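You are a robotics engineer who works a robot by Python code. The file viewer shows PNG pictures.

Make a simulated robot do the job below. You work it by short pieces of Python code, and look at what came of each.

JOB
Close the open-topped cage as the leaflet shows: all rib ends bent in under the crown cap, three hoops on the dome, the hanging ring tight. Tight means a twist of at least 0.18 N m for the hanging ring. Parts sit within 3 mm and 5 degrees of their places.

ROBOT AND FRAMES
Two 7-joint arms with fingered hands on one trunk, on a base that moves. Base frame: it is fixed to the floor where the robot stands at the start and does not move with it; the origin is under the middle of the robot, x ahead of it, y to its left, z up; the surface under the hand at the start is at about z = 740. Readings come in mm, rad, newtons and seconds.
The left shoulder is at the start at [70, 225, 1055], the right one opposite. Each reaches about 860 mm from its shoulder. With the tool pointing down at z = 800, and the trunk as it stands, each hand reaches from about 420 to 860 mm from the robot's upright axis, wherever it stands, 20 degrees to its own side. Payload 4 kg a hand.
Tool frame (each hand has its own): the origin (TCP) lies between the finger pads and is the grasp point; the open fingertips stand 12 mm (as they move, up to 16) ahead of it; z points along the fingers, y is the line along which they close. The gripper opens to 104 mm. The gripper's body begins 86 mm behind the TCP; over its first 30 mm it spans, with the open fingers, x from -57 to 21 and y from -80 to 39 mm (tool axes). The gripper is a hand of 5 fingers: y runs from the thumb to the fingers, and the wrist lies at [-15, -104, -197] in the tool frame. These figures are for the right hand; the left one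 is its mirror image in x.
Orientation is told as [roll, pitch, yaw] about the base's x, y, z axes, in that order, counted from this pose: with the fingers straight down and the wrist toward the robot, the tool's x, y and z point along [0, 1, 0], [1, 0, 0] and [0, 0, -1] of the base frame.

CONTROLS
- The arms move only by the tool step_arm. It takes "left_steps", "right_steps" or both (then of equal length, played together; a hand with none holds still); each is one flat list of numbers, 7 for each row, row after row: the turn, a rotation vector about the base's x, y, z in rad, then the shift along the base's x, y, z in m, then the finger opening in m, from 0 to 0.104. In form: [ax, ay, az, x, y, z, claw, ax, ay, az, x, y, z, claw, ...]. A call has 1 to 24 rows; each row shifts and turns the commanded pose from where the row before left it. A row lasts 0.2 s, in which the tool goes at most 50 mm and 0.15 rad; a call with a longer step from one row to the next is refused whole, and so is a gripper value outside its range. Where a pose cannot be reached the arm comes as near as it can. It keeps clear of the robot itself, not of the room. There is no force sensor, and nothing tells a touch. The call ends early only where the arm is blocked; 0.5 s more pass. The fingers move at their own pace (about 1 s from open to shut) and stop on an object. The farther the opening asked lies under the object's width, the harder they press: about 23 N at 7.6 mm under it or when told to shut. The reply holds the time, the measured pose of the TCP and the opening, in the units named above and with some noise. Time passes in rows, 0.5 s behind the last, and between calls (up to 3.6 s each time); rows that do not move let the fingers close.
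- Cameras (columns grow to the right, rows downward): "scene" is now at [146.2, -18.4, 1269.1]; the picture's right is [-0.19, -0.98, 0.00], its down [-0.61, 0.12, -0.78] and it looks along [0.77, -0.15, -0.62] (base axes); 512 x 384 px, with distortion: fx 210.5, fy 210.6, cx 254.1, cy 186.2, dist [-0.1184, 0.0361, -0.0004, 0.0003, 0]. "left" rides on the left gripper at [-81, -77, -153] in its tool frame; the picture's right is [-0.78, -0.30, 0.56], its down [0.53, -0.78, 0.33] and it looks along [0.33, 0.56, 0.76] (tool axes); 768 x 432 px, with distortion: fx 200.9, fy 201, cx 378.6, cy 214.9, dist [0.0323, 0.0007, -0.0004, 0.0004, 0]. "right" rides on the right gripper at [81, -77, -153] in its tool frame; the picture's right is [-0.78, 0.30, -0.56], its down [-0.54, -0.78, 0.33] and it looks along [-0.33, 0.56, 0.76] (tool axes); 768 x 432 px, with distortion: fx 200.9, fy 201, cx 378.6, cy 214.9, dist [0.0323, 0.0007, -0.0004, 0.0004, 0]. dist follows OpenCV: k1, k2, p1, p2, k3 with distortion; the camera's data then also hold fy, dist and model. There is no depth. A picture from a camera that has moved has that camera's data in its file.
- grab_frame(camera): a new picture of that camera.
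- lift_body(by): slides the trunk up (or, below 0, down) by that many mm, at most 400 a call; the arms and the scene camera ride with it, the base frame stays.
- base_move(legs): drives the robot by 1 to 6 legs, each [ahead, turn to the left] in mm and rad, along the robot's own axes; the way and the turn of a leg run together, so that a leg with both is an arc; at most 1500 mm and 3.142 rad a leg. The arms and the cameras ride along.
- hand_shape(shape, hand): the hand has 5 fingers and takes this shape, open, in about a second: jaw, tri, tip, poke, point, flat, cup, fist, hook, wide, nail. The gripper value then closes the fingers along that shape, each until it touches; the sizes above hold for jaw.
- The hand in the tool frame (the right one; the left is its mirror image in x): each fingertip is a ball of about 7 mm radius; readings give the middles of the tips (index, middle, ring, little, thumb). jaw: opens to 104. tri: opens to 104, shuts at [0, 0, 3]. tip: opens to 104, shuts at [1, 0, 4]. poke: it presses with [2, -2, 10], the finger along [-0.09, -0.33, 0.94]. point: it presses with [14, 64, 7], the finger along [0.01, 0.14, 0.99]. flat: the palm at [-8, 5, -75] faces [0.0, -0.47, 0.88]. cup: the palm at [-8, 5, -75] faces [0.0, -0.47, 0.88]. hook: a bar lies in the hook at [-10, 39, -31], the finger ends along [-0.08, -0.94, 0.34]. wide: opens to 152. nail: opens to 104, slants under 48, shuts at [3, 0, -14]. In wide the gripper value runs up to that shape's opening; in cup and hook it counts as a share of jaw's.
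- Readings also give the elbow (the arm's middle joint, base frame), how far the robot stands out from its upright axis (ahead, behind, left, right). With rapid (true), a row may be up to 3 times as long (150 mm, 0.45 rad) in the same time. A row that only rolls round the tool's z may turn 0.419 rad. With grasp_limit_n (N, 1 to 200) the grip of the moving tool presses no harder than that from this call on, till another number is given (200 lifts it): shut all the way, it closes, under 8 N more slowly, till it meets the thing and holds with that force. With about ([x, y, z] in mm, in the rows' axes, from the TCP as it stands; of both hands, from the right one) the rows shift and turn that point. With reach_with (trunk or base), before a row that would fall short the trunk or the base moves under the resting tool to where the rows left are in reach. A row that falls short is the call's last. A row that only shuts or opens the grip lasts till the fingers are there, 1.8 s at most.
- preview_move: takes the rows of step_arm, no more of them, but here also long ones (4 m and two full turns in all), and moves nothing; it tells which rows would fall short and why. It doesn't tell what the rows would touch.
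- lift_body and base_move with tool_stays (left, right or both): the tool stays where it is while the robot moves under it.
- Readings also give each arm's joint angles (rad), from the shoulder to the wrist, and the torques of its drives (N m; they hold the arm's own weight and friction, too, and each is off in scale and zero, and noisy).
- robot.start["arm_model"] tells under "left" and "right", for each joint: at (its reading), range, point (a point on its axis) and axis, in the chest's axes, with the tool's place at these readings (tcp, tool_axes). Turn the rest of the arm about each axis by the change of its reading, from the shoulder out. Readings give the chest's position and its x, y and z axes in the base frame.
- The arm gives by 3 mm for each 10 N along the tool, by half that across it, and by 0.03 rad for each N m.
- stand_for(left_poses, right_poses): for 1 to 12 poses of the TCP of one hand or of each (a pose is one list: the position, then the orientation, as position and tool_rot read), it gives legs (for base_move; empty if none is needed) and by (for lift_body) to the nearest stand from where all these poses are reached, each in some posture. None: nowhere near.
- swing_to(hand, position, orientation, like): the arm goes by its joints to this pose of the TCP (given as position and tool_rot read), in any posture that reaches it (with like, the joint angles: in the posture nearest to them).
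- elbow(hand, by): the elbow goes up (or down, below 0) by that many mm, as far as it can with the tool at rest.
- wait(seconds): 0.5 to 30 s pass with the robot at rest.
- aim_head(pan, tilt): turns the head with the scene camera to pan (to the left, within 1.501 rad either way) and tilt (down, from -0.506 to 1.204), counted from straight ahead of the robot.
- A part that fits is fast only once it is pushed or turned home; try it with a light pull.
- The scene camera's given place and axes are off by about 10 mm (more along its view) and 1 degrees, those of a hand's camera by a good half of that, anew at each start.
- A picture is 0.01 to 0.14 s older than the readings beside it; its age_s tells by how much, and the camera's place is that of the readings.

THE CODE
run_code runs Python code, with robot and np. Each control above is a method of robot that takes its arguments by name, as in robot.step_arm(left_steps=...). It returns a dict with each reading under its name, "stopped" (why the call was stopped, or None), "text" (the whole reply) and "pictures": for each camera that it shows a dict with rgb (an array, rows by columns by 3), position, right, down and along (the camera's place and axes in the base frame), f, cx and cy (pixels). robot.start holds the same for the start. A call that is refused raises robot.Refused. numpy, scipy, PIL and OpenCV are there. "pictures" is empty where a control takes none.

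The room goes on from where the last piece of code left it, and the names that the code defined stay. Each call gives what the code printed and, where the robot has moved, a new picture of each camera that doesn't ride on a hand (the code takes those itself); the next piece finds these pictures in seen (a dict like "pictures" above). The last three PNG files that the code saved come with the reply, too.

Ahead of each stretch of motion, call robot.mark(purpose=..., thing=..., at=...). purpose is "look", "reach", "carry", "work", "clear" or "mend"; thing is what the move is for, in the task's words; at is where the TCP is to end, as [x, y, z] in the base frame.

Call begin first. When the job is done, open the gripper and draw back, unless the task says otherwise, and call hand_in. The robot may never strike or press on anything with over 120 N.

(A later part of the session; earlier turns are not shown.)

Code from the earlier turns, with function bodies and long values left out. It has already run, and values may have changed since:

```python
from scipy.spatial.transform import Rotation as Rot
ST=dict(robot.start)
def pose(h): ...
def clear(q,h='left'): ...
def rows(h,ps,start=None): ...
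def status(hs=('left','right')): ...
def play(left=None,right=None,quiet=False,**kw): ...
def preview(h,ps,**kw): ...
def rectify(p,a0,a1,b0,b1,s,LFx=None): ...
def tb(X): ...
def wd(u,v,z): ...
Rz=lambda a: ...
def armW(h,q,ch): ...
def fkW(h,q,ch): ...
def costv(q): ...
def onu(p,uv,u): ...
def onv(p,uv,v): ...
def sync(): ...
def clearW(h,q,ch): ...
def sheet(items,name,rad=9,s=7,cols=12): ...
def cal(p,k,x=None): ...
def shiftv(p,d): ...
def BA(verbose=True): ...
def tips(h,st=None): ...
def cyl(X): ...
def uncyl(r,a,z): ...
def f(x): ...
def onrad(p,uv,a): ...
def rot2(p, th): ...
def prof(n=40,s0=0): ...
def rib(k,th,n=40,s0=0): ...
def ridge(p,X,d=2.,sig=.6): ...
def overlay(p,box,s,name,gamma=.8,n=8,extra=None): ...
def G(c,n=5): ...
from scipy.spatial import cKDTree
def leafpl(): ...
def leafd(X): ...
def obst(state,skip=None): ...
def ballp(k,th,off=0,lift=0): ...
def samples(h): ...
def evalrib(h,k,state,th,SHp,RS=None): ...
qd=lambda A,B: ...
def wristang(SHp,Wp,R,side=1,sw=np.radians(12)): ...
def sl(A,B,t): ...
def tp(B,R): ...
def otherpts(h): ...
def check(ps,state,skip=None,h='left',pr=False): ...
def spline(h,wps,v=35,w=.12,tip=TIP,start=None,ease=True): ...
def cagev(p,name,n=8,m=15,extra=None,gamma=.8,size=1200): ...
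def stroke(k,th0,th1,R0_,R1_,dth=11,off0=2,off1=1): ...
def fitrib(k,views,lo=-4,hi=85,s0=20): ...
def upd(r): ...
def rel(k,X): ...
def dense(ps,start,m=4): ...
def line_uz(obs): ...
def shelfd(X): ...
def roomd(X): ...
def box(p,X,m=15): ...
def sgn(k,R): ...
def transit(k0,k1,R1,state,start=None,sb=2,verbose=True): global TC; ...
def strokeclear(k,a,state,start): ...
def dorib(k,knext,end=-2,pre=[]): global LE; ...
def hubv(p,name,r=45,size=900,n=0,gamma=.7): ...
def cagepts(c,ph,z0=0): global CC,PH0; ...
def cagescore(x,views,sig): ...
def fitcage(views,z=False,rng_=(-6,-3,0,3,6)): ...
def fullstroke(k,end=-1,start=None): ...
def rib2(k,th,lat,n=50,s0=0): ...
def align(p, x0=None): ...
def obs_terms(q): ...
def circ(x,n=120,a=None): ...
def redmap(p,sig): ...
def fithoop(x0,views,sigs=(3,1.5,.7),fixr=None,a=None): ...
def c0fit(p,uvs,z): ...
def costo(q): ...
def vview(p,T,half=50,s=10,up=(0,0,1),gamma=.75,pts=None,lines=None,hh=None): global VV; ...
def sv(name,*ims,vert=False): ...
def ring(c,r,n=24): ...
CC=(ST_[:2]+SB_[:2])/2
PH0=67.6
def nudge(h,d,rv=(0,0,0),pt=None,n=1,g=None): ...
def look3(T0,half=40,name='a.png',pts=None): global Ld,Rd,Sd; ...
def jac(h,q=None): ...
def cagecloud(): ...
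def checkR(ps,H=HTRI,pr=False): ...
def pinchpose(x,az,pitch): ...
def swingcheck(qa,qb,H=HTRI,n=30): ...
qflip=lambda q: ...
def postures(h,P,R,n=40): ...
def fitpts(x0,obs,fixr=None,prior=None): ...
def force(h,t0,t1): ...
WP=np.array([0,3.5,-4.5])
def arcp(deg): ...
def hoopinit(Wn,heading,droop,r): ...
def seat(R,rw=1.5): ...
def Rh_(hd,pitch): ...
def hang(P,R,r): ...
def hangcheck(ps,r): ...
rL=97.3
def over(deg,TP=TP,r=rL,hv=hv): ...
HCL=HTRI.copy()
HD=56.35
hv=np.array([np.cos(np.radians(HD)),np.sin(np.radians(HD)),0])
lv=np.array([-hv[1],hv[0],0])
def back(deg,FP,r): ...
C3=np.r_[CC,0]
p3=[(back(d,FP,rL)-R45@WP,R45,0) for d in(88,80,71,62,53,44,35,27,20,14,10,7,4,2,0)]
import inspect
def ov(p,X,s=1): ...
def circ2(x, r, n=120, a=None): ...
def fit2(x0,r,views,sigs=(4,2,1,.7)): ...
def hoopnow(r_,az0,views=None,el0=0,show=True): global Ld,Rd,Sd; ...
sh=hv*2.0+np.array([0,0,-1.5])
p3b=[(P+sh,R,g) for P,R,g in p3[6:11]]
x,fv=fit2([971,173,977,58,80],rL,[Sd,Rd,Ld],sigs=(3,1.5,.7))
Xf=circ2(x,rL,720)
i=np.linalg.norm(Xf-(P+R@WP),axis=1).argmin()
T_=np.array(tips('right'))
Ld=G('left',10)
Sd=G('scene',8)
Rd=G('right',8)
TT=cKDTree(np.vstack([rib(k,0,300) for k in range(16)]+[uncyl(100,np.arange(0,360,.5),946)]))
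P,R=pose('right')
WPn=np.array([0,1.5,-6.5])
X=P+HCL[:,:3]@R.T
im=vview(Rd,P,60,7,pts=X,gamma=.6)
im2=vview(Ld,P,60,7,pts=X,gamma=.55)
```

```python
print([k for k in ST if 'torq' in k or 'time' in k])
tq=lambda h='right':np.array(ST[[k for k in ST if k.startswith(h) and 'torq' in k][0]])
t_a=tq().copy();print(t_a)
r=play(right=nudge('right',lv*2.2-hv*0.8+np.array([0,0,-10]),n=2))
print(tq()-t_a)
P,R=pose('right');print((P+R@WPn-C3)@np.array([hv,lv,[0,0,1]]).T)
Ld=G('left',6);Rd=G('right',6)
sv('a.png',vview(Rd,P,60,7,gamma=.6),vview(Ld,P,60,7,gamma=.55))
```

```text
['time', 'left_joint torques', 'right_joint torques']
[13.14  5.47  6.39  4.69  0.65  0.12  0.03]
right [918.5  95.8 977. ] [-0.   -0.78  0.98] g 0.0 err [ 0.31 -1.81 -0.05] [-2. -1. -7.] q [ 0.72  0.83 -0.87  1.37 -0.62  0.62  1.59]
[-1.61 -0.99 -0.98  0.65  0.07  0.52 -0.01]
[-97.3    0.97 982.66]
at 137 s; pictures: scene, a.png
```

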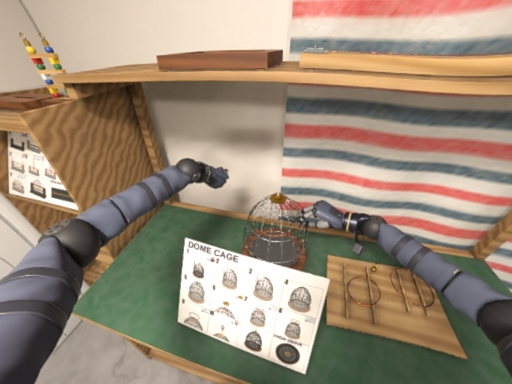

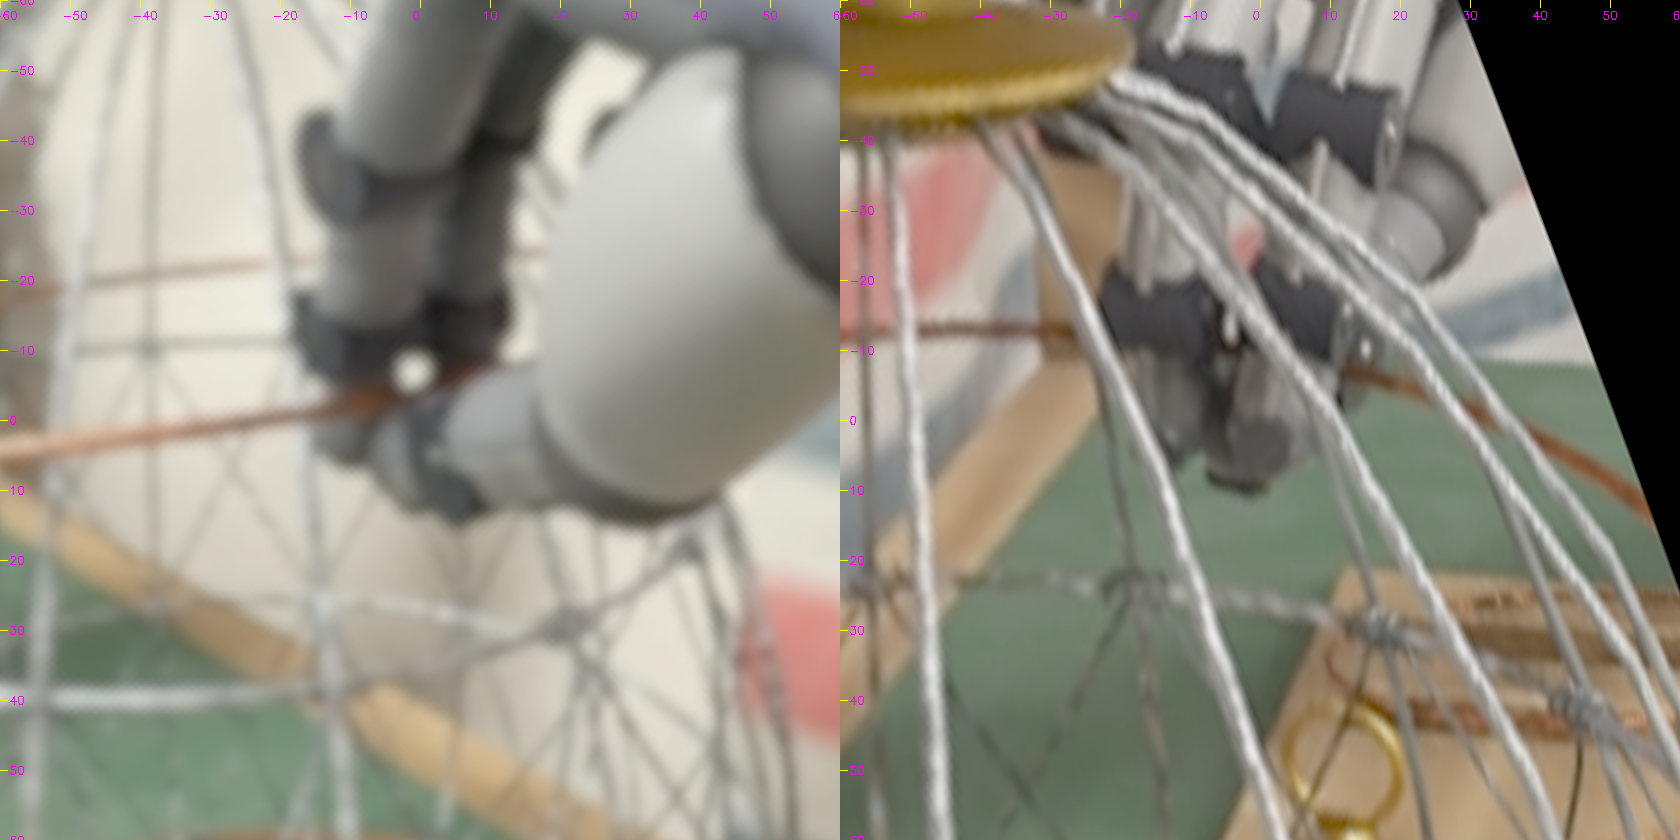

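```python
print(force('right',t_a,tq()))
r=play(right=nudge('right',-hv*0.5+np.array([0,0,-6]),n=1))
print(tq()-t_a,force('right',t_a,tq()))
P,R=pose('right');print((P+R@WPn-C3)@np.array([hv,lv,[0,0,1]]).T)
Sd=G('scene',4);Rd=G('right',6);Ld=G('left',6)
x,fv=fit2([971,173,968,58,85],rL,[Sd,Rd,Ld],sigs=(3,1.5,.7));print(x,fv)
X=circ2(x,rL,60);Xf=circ2(x,rL,720);i=np.linalg.norm(Xf-(P+R@WP),axis=1).argmin();print(R.T@(Xf[i]-P),Xf[Xf[:,2].argmin()],Xf[Xf[:,2].argmax()])
sv('a.png',vview(Rd,P,60,7,gamma=.6),vview(Ld,P,60,7,gamma=.55))
sv('b.png',vview(Ld,[*CC,1000],120,5,hh=80,pts=np.vstack([X,[[*CC,1070]]])))
```

```text
[ 2.05 -1.57  1.32]
right [920.   94.3 971.8] [-0.   -0.78  0.97] g 0.0 err [ 2.09 -2.9   0.75] [ -3.   0. -10.] q [ 0.71  0.82 -0.87  1.35 -0.62  0.62  1.57]
[-2.4  -2.01 -1.19  0.56  0.04  1.01  0.01] [ 1.7  -3.03  2.43]
[-97.71  -1.1  977.47]
[972.04 145.46 967.13  64.25  88.56] -0.22343948483467102
[  4.38 -18.61 -15.19] [1014.3   233.07  964.69] [929.77  57.86 969.57]
at 137 s; pictures: scene, a.png, b.png
```

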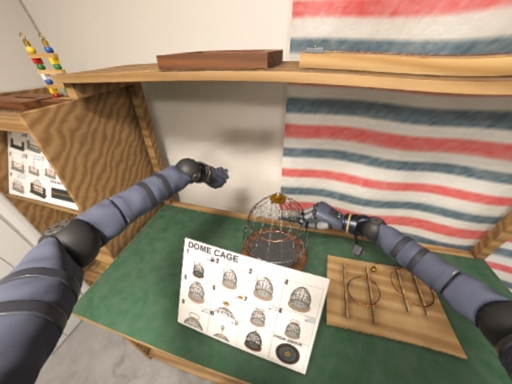

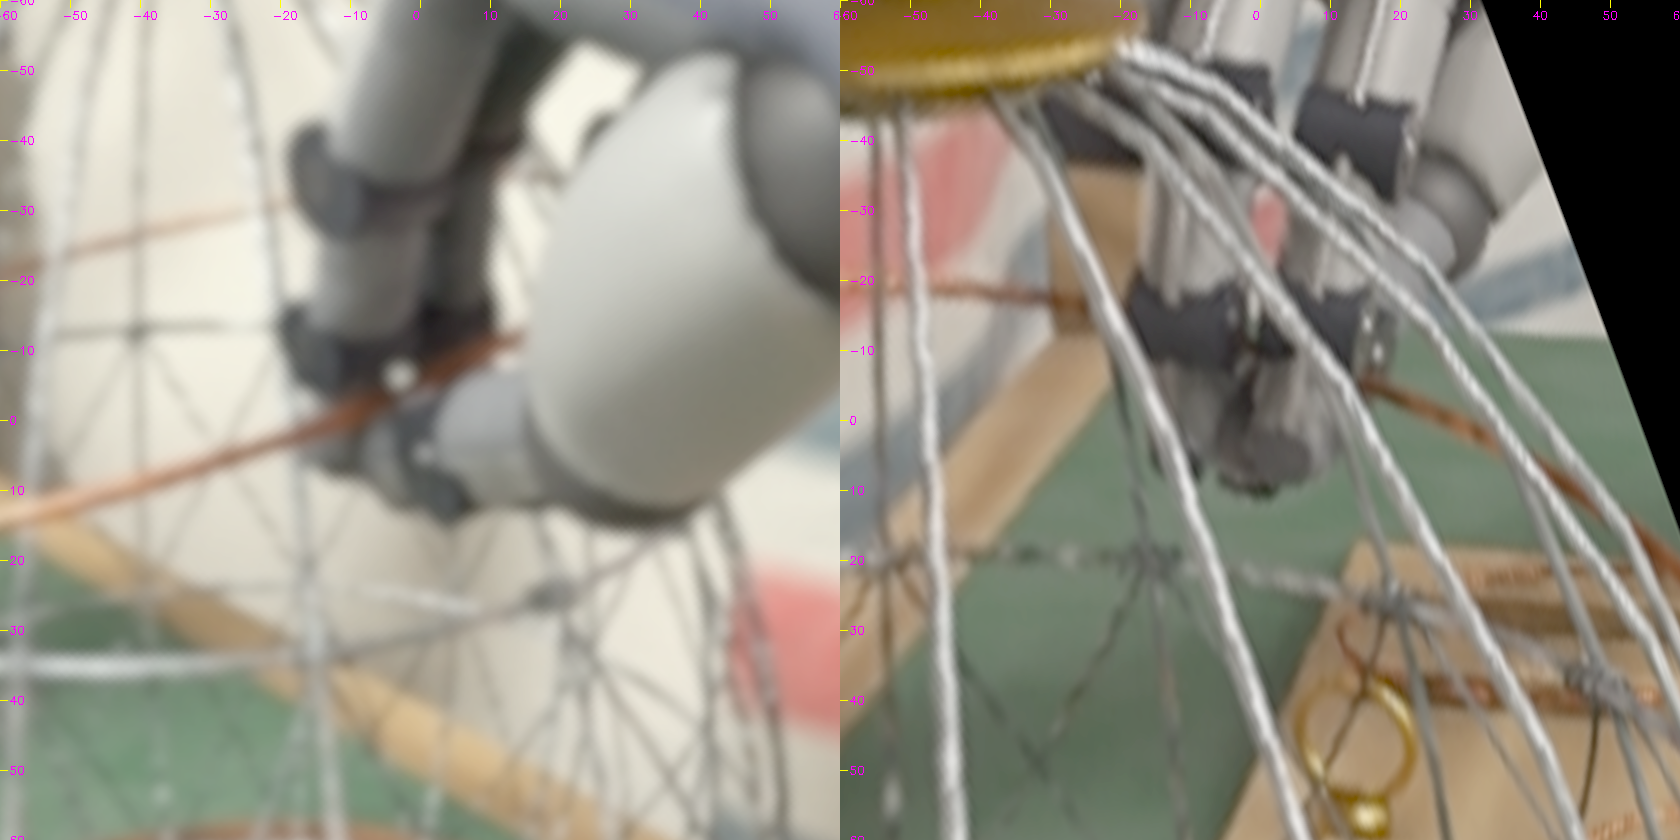

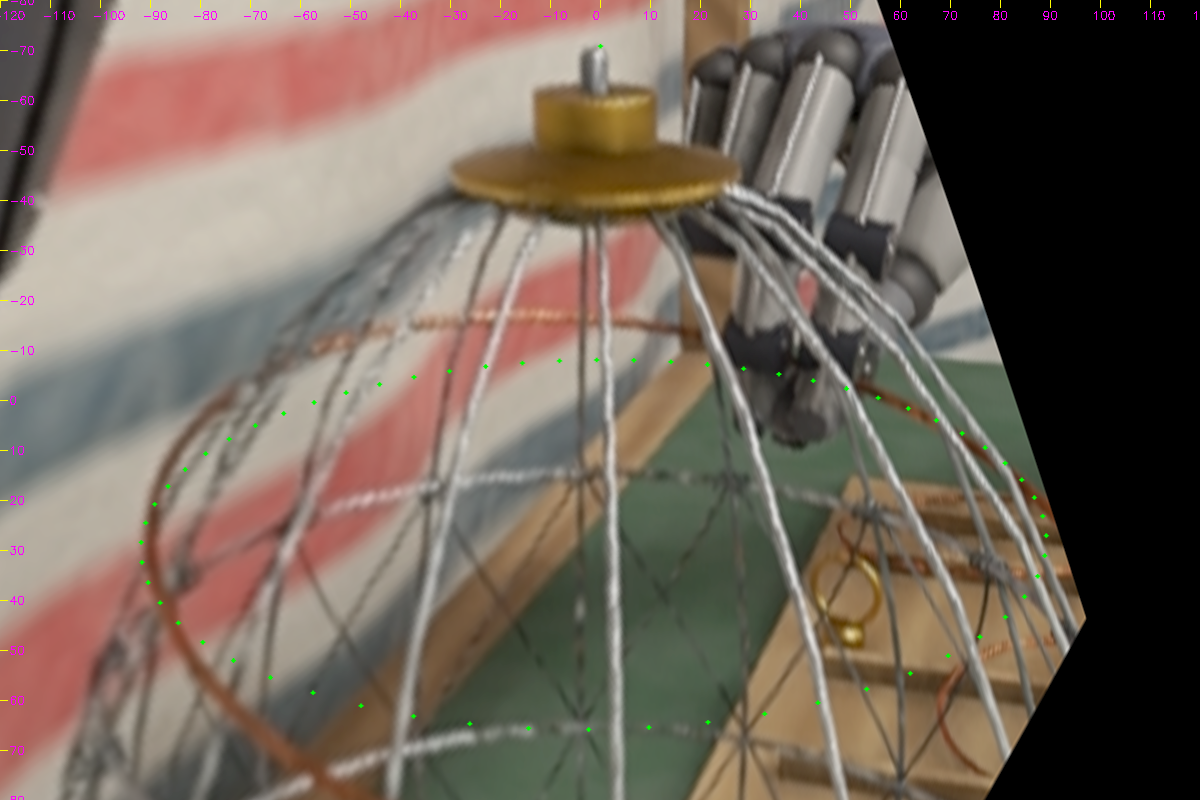

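```python
def fitlev(r_,z0,views,tl=((0,0),(15,0),(-15,0),(0,15),(0,-15),(-15,-15),(15,15),(-15,15),(15,-15)),sigs=(3,1.5,.7)):
    res=[]
    for t in tl:
        x,fv=fithoop([*CC,z0,r_,*t],views,sigs=sigs,fixr=r_);res.append((fv,x))
    res.sort(key=lambda a:a[0]);x=res[0][1]
    Xf=circ(x,720);hi=Xf[Xf[:,2].argmax()];lo=Xf[Xf[:,2].argmin()]
    print('fit',x,'score',[round(a[0],3) for a in res[:4]],'off',x[:2]-CC,'tilt %.1f deg'%np.degrees(np.hypot(x[4],x[5])/100),'high',cyl(hi),'low',cyl(lo))
    return x
x=fitlev(rL,968,[Sd,Rd,Ld])
X=circ(x,60)
sv('a.png',vview(Sd,[*CC,960],140,3.5,pts=X),vview(Rd,[*CC,960],160,3.5*140/160,pts=X))
sv('b.png',vview(Ld,[*CC,970],130,5,hh=110,pts=X))
```

```text
fit [961.19 177.51 970.39  97.3  -18.33 -15.33] score [np.float64(-0.347), np.float64(-0.347), np.float64(-0.263), np.float64(-0.263)] off [-10.05   4.17] tilt 13.7 deg high [ 85.03 -53.38 993.41] low [104.32 132.76 947.36]
at 137 s; pictures: a.png, b.png
```

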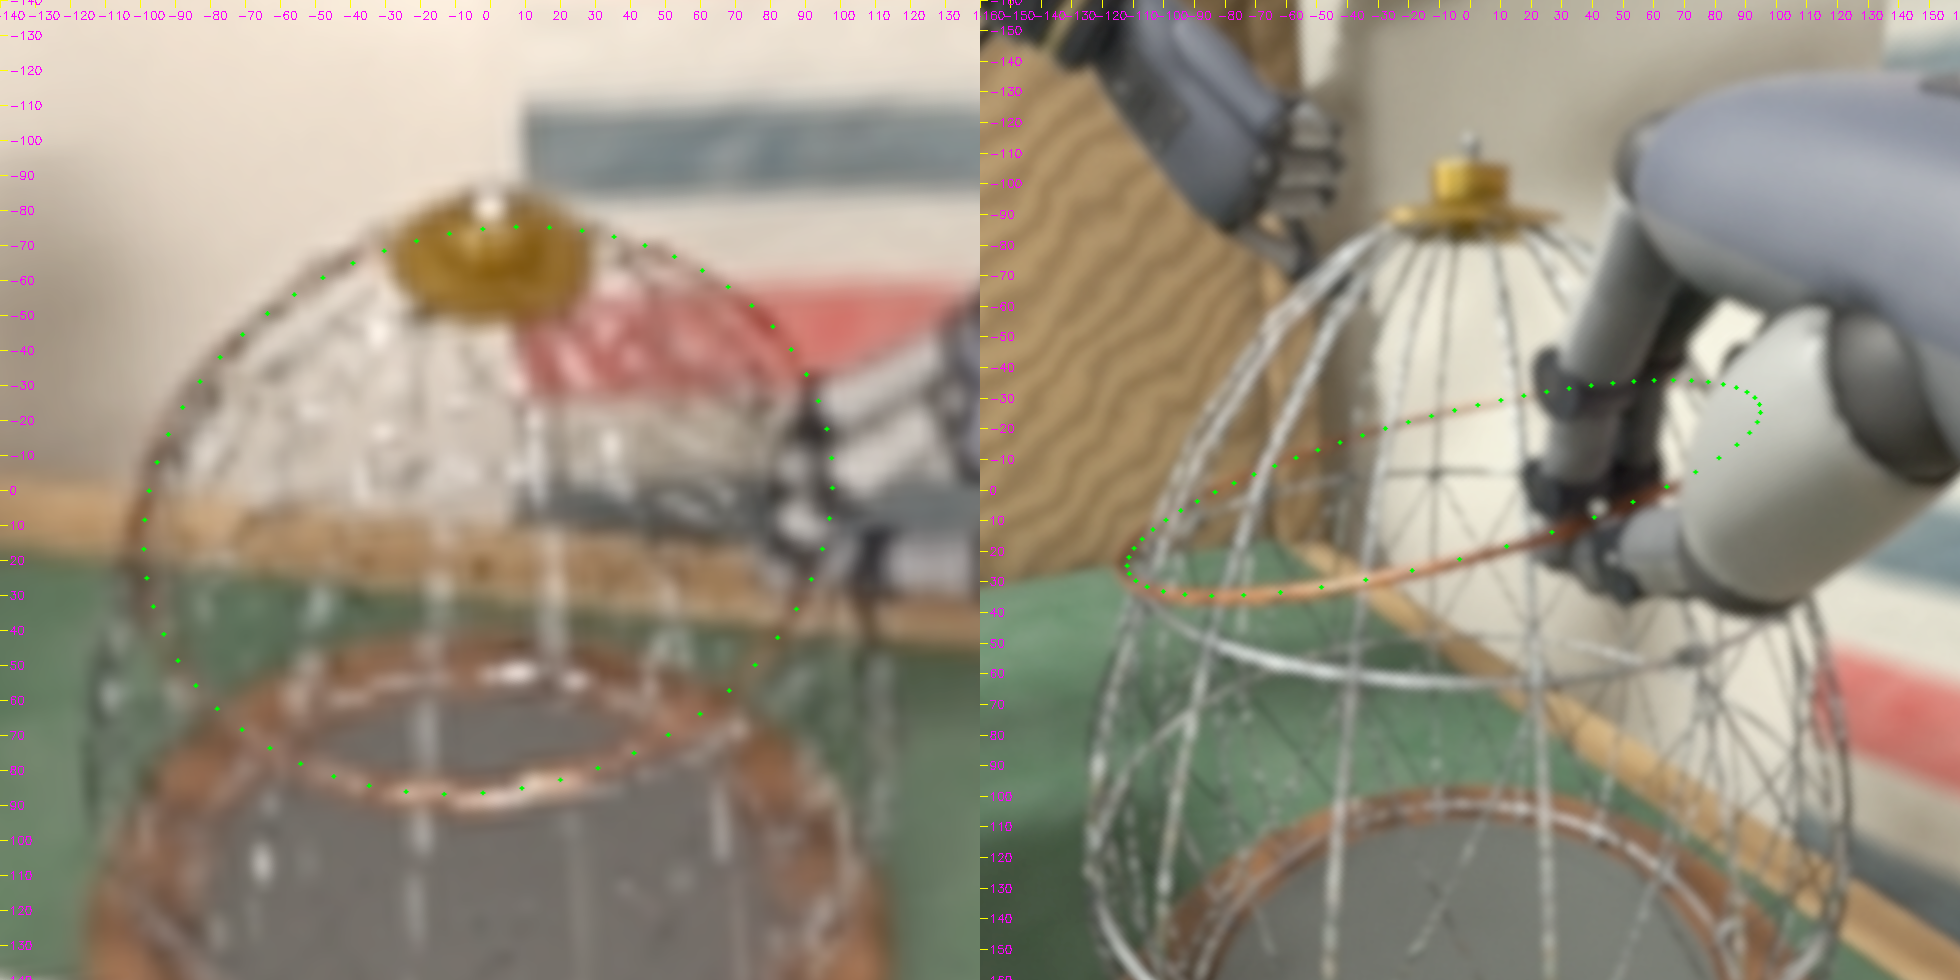

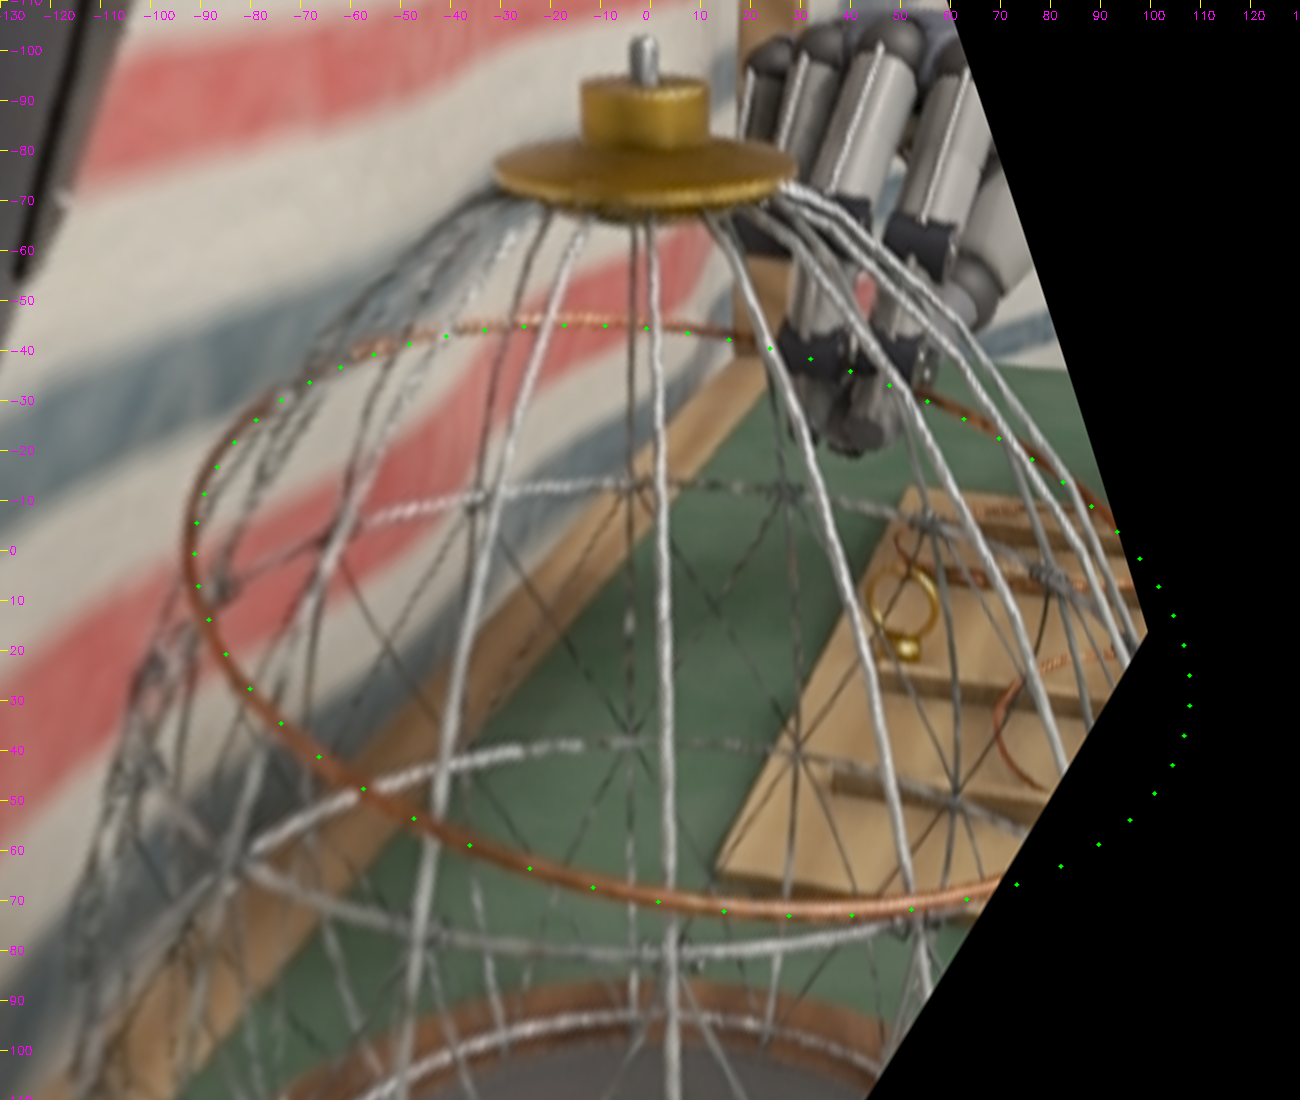

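```python
PR=prof(200);PRz=np.r_[900,PR[:180,1]];PRr=np.r_[112,PR[:180,0]]
def hoopfrom(Wn,r_,psi,d,th,n=360):
    f=np.array([np.cos(psi)*np.cos(d),np.sin(psi)*np.cos(d),-np.sin(d)]);s=np.array([-np.sin(psi),np.cos(psi),0]);s=Rot.from_rotvec(f*th).apply(s)
    a=np.linspace(0,2*np.pi,n,endpoint=False);c=Wn+f*r_
    return c+r_*(np.outer(np.cos(a),f)+np.outer(np.sin(a),s))
def gapof(X):
    c=cyl(X);az=np.unwrap(np.radians(c[:,1]));o=[]
    azs=np.radians(PH0+22.5*np.arange(16));i=np.argsort(az%(2*np.pi));A=(az%(2*np.pi))[i]
    rr=np.interp(azs%(2*np.pi),A,c[i,0],period=2*np.pi);zz=np.interp(azs%(2*np.pi),A,c[i,2],period=2*np.pi)
    rd=np.interp(zz,PRz,PRr);sl_=(np.interp(zz-1,PRz,PRr)-np.interp(zz+1,PRz,PRr))/2
    return ((rr-rd)/np.hypot(1,sl_)-2.6).min()
def land(Wn,r_,hd):
    out=[]
    for th in(0,3,6,10,15):
        best=(-9,0)
        for dp in np.arange(-14,14.1,.5):
            lo,hi=-.15,1.2
            ds=np.arange(1.0,-.15,-.02);ok=None
            for d in ds:
                if gapof(hoopfrom(Wn,r_,np.radians(hd+dp),d,np.radians(th),120))>=0: ok=d;break
            if ok is None:continue
            lo,hi=ok,ok+.02
            for _ in range(7):
                m=(lo+hi)/2
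                if gapof(hoopfrom(Wn,r_,np.radians(hd+dp),m,np.radians(th),120))>=0:lo=m
                else:hi=m
            if lo>best[0]:best=(lo,dp)
        out.append('th%d z%.1f dpsi%.1f d%.1f'%(th,Wn[2]-r_*np.sin(best[0]),best[1],np.degrees(best[0])))
    print(' | '.join(out))
FP2=C3+hv*92.6+[0,0,971.5]
for Wn in(C3-hv*97+[0,0,977.5],back(6,FP2,rL),back(15,FP2,rL),back(25,FP2,rL),back(35,FP2,rL)):
    print(cyl(Wn),end=' ');land(Wn,rL,HD)
```

```text
[  97.   -123.65  977.5 ] th0 z969.5 dpsi0.0 d4.7 | th3 z969.4 dpsi-1.5 d4.8 | th6 z969.3 dpsi-3.0 d4.8 | th10 z968.9 dpsi-5.0 d5.0 | th15 z968.2 dpsi-7.5 d5.5
[ 100.93 -123.65  991.84] th0 z981.6 dpsi0.0 d6.1 | th3 z981.5 dpsi-2.0 d6.1 | th6 z981.3 dpsi-4.0 d6.2 | th10 z980.7 dpsi-6.5 d6.6 | th15 z979.6 dpsi-9.0 d7.2
[  95.37 -123.65 1021.87] th0 z996.5 dpsi0.0 d15.1 | th3 z996.4 dpsi-3.5 d15.2 | th6 z995.9 dpsi-7.0 d15.5 | th10 z995.0 dpsi-11.0 d16.0 | th15 z993.4 dpsi-14.0 d17.0
[  83.77 -123.65 1053.74] th0 z1012.3 dpsi0.0 d25.2 | th3 z1012.0 dpsi-9.5 d25.4 | th6 z1011.3 dpsi-14.0 d25.9 | th10 z1010.5 dpsi-14.0 d26.4 | th15 z1010.1 dpsi-14.0 d26.7
[  66.81 -123.65 1083.12] th0 z1027.0 dpsi-14.0 d35.3 | th3 z1026.5 dpsi-14.0 d35.6 | th6 z1026.1 dpsi-14.0 d35.9 | th10 z1025.6 dpsi-14.0 d36.2 | th15 z1026.2 dpsi-14.0 d35.8
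at 137 s; pictures: none, as the robot has not moved
```

```python
robot.mark(purpose='mend',thing='large hoop',at=[915,88,986])
FP1=C3+hv*96.5+[0,0,960.5];FP2=C3+hv*91.6+[0,0,971.5];lat=-lv*1.0
R45=Rh_(HD,45)
wp=[(C3-hv*96.3+[0,0,992]+lat*1.5,R45,0)]+[(back(d,FP1,rL)+lat,R45,0) for d in(20,32,44)]+[(back(58,.5*(FP1+FP2),rL)+lat,R45,0),(back(74,FP2,rL)+lat,R45,0)]
pu=spline('right',wp,tip=WPn,v=32)
checkR(pu,HCL)
r=play(right=pu)
x=hoopnow(rL,57,el0=15)
```

```text
cage 3.9 (row 0) room 90 (row 0 part 27) arm 152 other 127 ikerr 0.0 q6 0.61 n=9 end q [ 1.29  0.64 -1.2   1.3  -0.85  0.48  2.15]
right [ 995.9  209.6 1153.3] [-0.   -0.78  0.98] g 0.0 err [0.83 2.27 0.4 ] [-4.  2. -4.] q [ 1.28  0.63 -1.19  1.3  -0.88  0.48  2.17]
hoop [ 999.8   231.83 1066.56   60.08   15.21] -0.3119983673095703 wire in tool [-0.22  1.83 -7.85] lowest [1012.53  253.96  972.67] cage gap 2.031465491397529
at 140 s; pictures: scene, a.png, b.png, c.png
```

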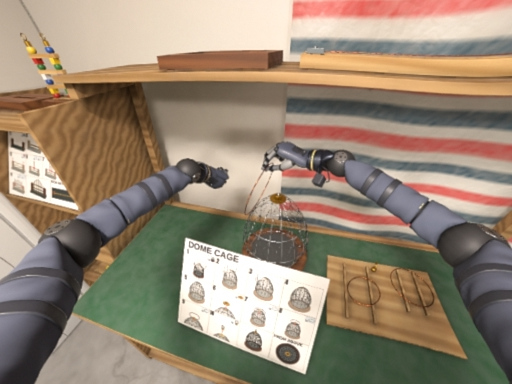

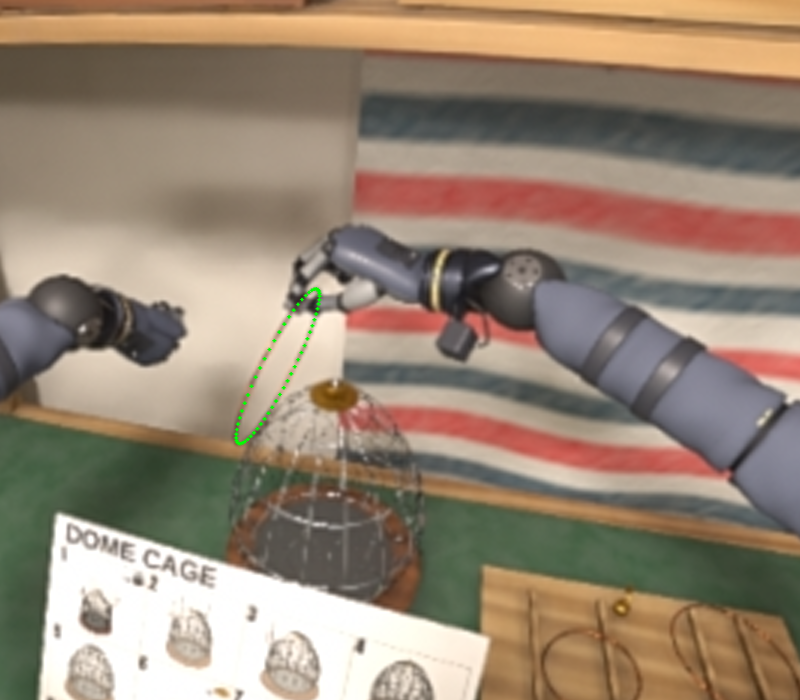

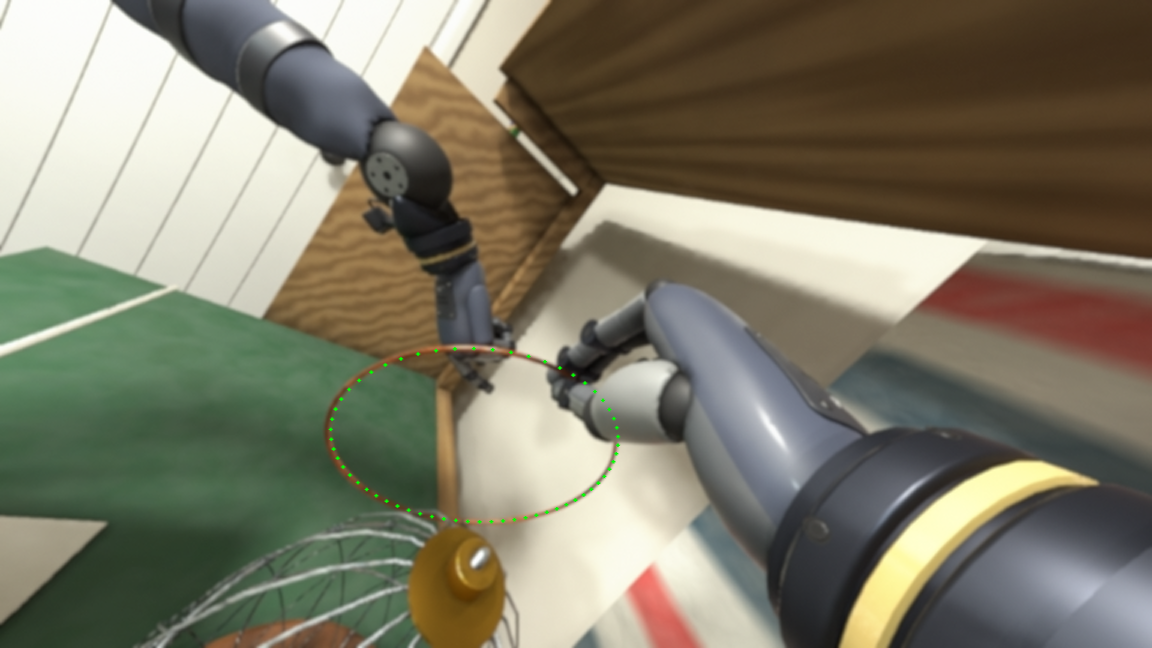

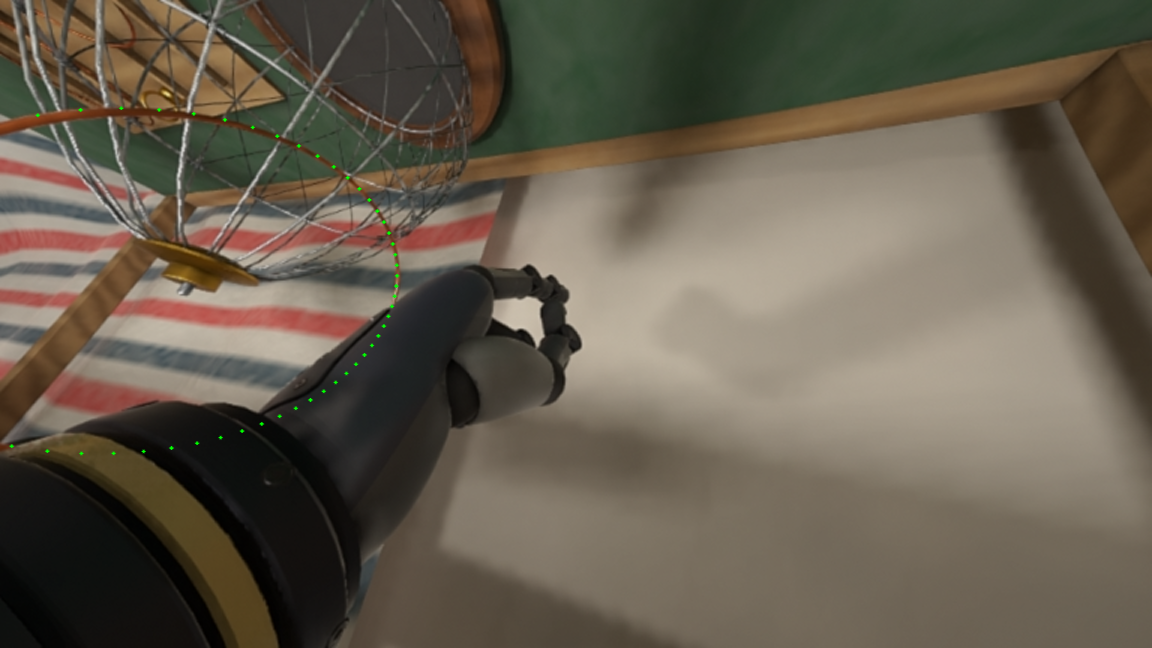

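```python
robot.mark(purpose='carry',thing='large hoop',at=[916,88,987])
wp=[(back(d,FP2,rL)+lat,R45,0) for d in(60,48,36,24,14)]
pd=spline('right',wp,tip=WPn,v=33,ease=False)
pd+=spline('right',[(back(d,FP2,rL)+lat,R45,0) for d in(10,6.3)],tip=WPn,v=10,start=pd[-1])
checkR(pd,HCL)
r=play(right=pd)
P,R=pose('right');print((P+R@WPn-C3)@np.array([hv,lv,[0,0,1]]).T,tq())
Sd=G('scene',4);Rd=G('right',6);Ld=G('left',6)
x=fitlev(rL,981,[Sd,Rd,Ld],tl=((-9,6),(0,0),(-18,-10),(0,18)))
X=circ(x,60)
sv('a.png',vview(Sd,[*CC,960],140,3.5,pts=X),vview(Rd,[*CC,960],160,3.5*140/160,pts=X))
sv('b.png',vview(Ld,[*CC,970],130,5,hh=110,pts=X))
```

```text
cage 5.3 (row 10) room 86 (row 10 part 27) arm 163 other 146 ikerr 0.0 q6 0.63 n=11 end q [ 0.72  0.84 -0.86  1.38 -0.64  0.63  1.62]
right [917.9  90.7 987.9] [-0.   -0.78  0.98] g 0.0 err [ 0.29 -0.27  0.7 ] [-2.  0. -4.] q [ 0.73  0.85 -0.88  1.39 -0.62  0.62  1.61]
[-101.88   -1.37  993.56] [12.27  5.89  6.59  4.43  0.72 -0.04  0.04]
fit [964.25 169.09 984.94  97.3  -15.66  -3.42] score [np.float64(-0.311), np.float64(-0.284), np.float64(-0.259), np.float64(-0.248)] off [-6.99 -4.26] tilt 9.2 deg high [  99.    -81.99 1000.47] low [ 93.73 107.24 969.42]
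at 143 s; pictures: scene, a.png, b.png
```

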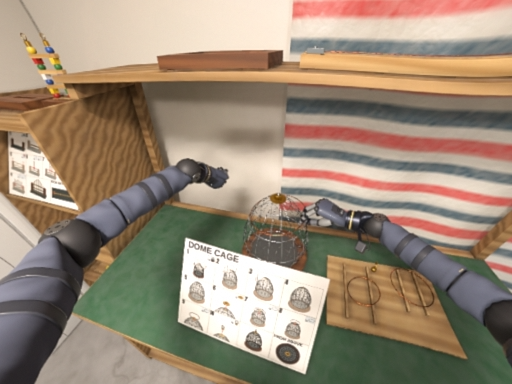

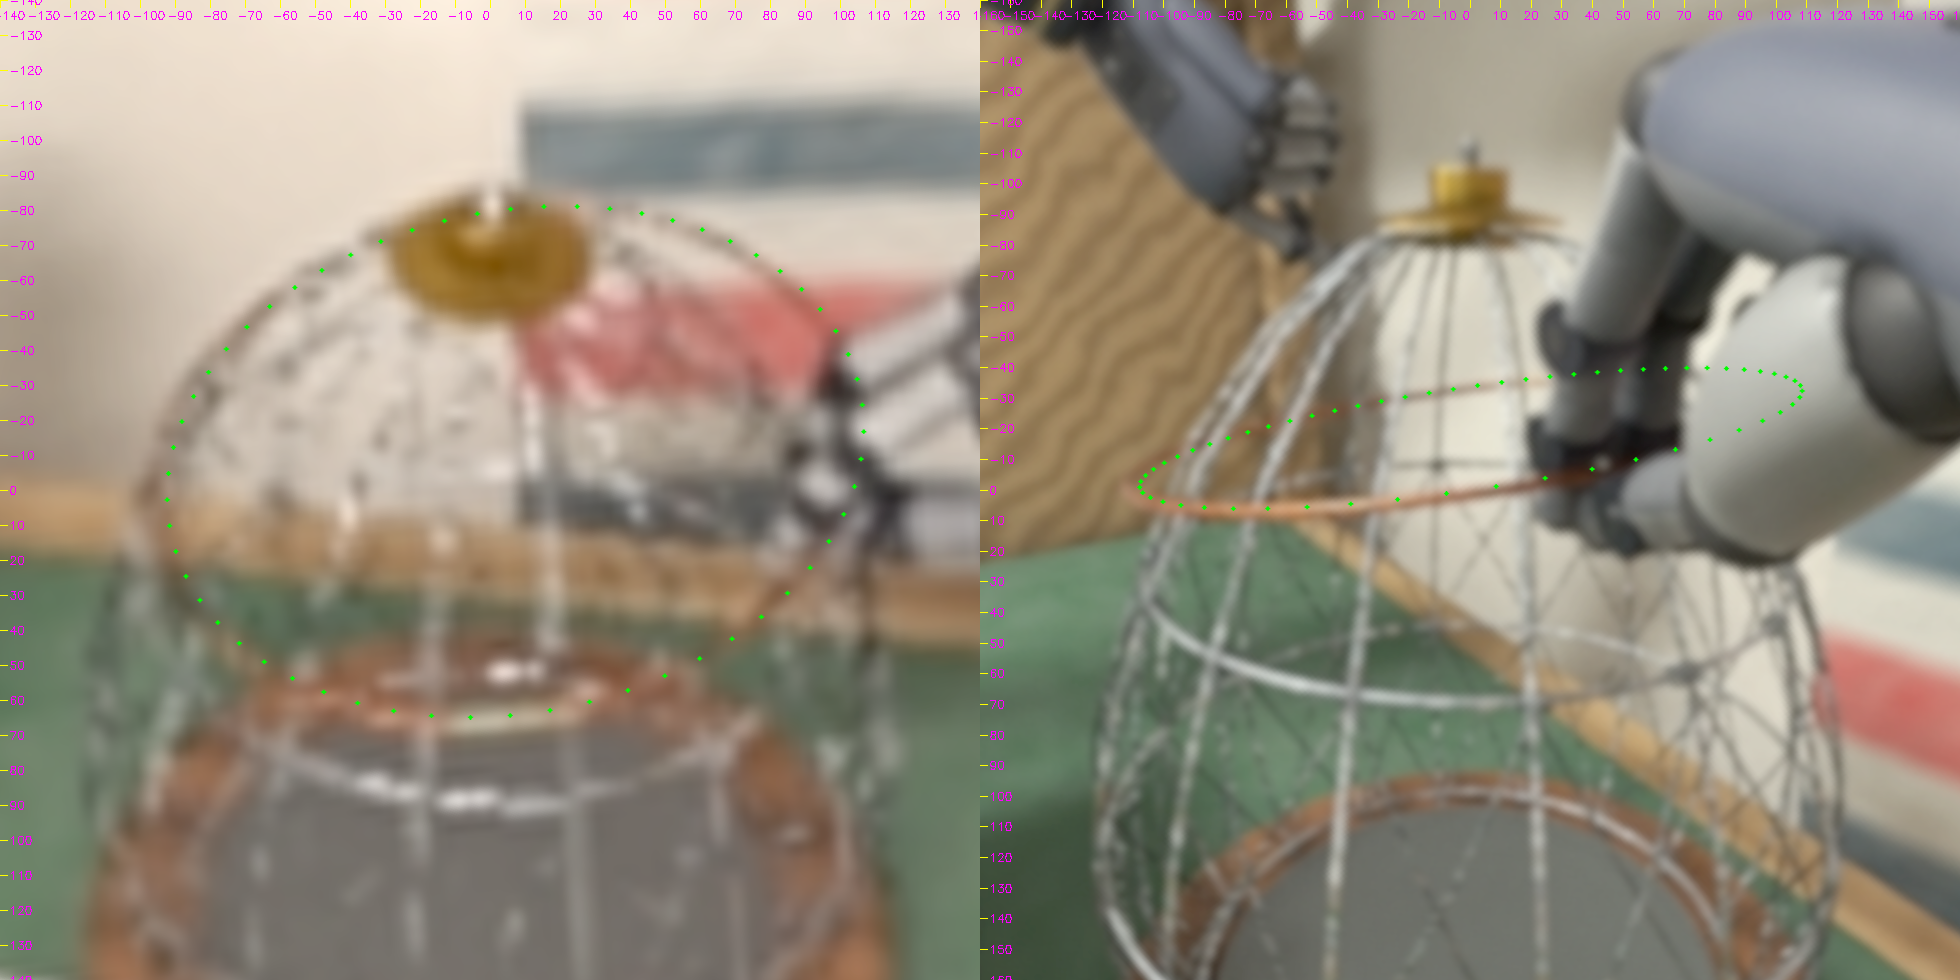

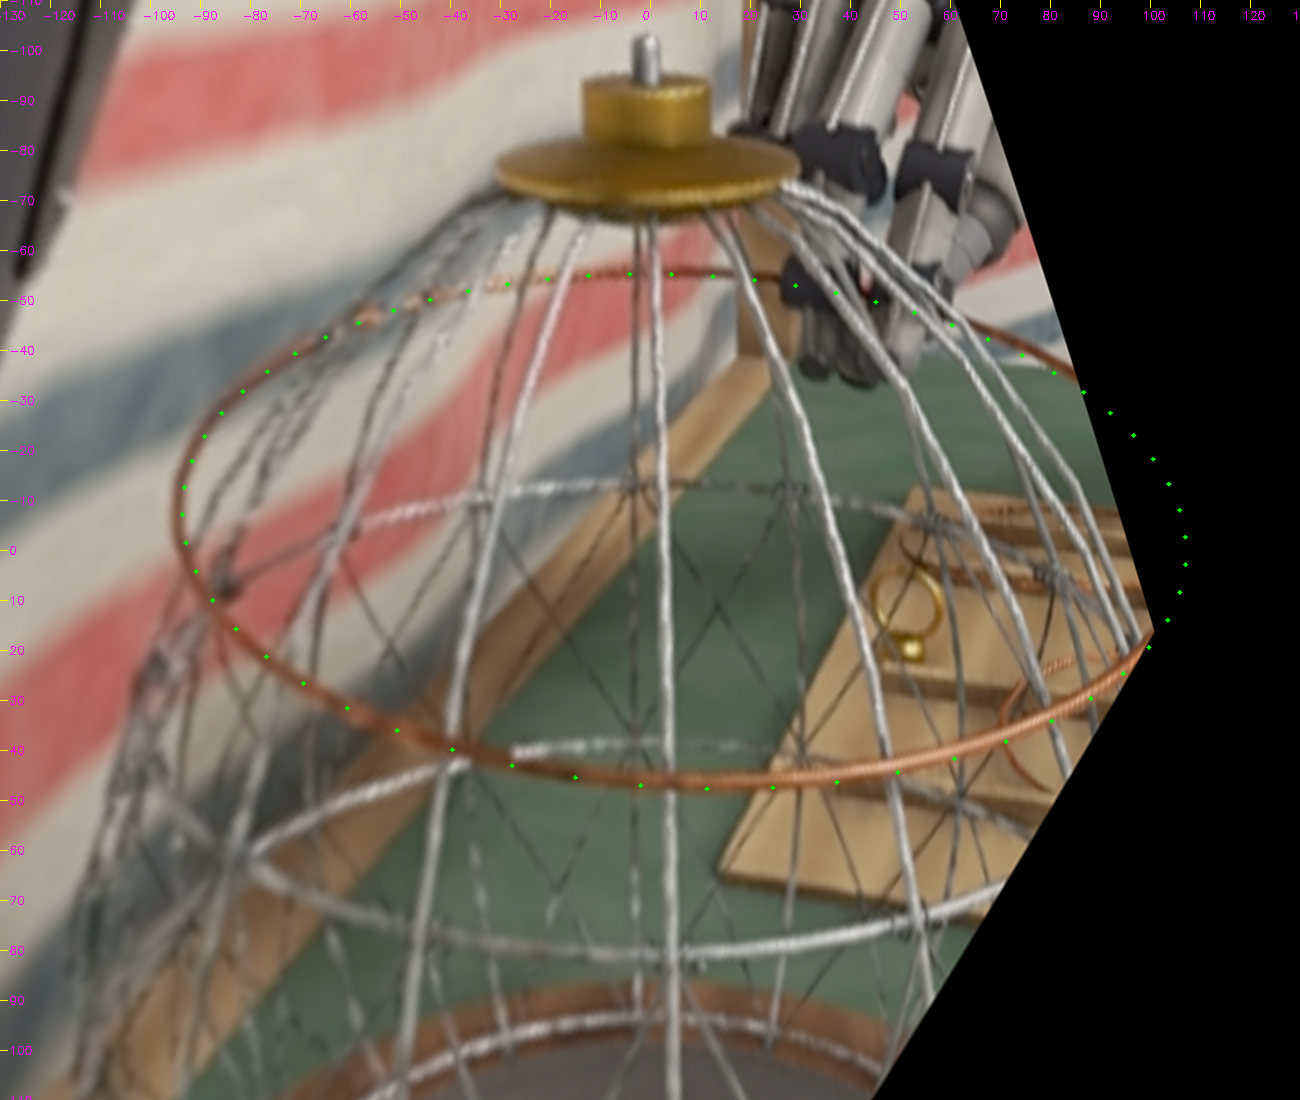

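```python
ps=nudge('right',-lv*9+hv*0.3,n=2)
checkR(ps,HCL)
r=play(right=ps)
P,R=pose('right');print((P+R@WPn-C3)@np.array([hv,lv,[0,0,1]]).T,tq())
Sd=G('scene',4);Rd=G('right',6);Ld=G('left',6)
x=fitlev(rL,983,[Sd,Rd,Ld],tl=((-9,6),(-15,-3),(0,15)))
def rep(x,h=hv):
    l=np.array([-h[1],h[0],0]);n=Rot.from_rotvec([x[4]/100,x[5]/100,0]).apply([0,0,1]);e=np.r_[x[:2]-CC,0]
    print('e_h %.1f e_l %.1f z %.1f pitch(far down) %.1f roll(left up) %.1f'%(e@h,e@l,x[2],np.degrees(n@h),-np.degrees(n@l)))
rep(x)
X=circ(x,60)
sv('a.png',vview(Sd,[*CC,960],140,3.5,pts=X),vview(Rd,[*CC,960],160,3.5*140/160,pts=X))
sv('b.png',vview(Ld,[*CC,970],130,5,hh=110,pts=X))
```

```text
cage 4.0 (row 0) room 90 (row 0 part 27) arm 166 other 252 ikerr 0.0 q6 0.66 n=2 end q [ 0.75  0.83 -0.87  1.34 -0.62  0.66  1.6 ]
right [925.8  86.9 986.8] [-0.   -0.78  0.98] g 0.0 err [ 0.53  0.67 -0.4 ] [-2.  0. -2.] q [ 0.75  0.83 -0.87  1.34 -0.62  0.65  1.6 ]
[-100.66  -10.06  992.46] [13.69  5.65  6.99  3.89  0.68 -0.04 -0.04]
fit [968.   167.19 985.34  97.3  -14.01  -2.6 ] score [np.float64(-0.325), np.float64(-0.325), np.float64(-0.255)] off [-3.24 -6.15] tilt 8.2 deg high [101.86 -81.92 999.15] low [ 90.96 103.21 971.53]
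e_h -6.9 e_l -0.7 z 985.3 pitch(far down) 5.8 roll(left up) -5.7
at 144 s; pictures: scene, a.png, b.png
```

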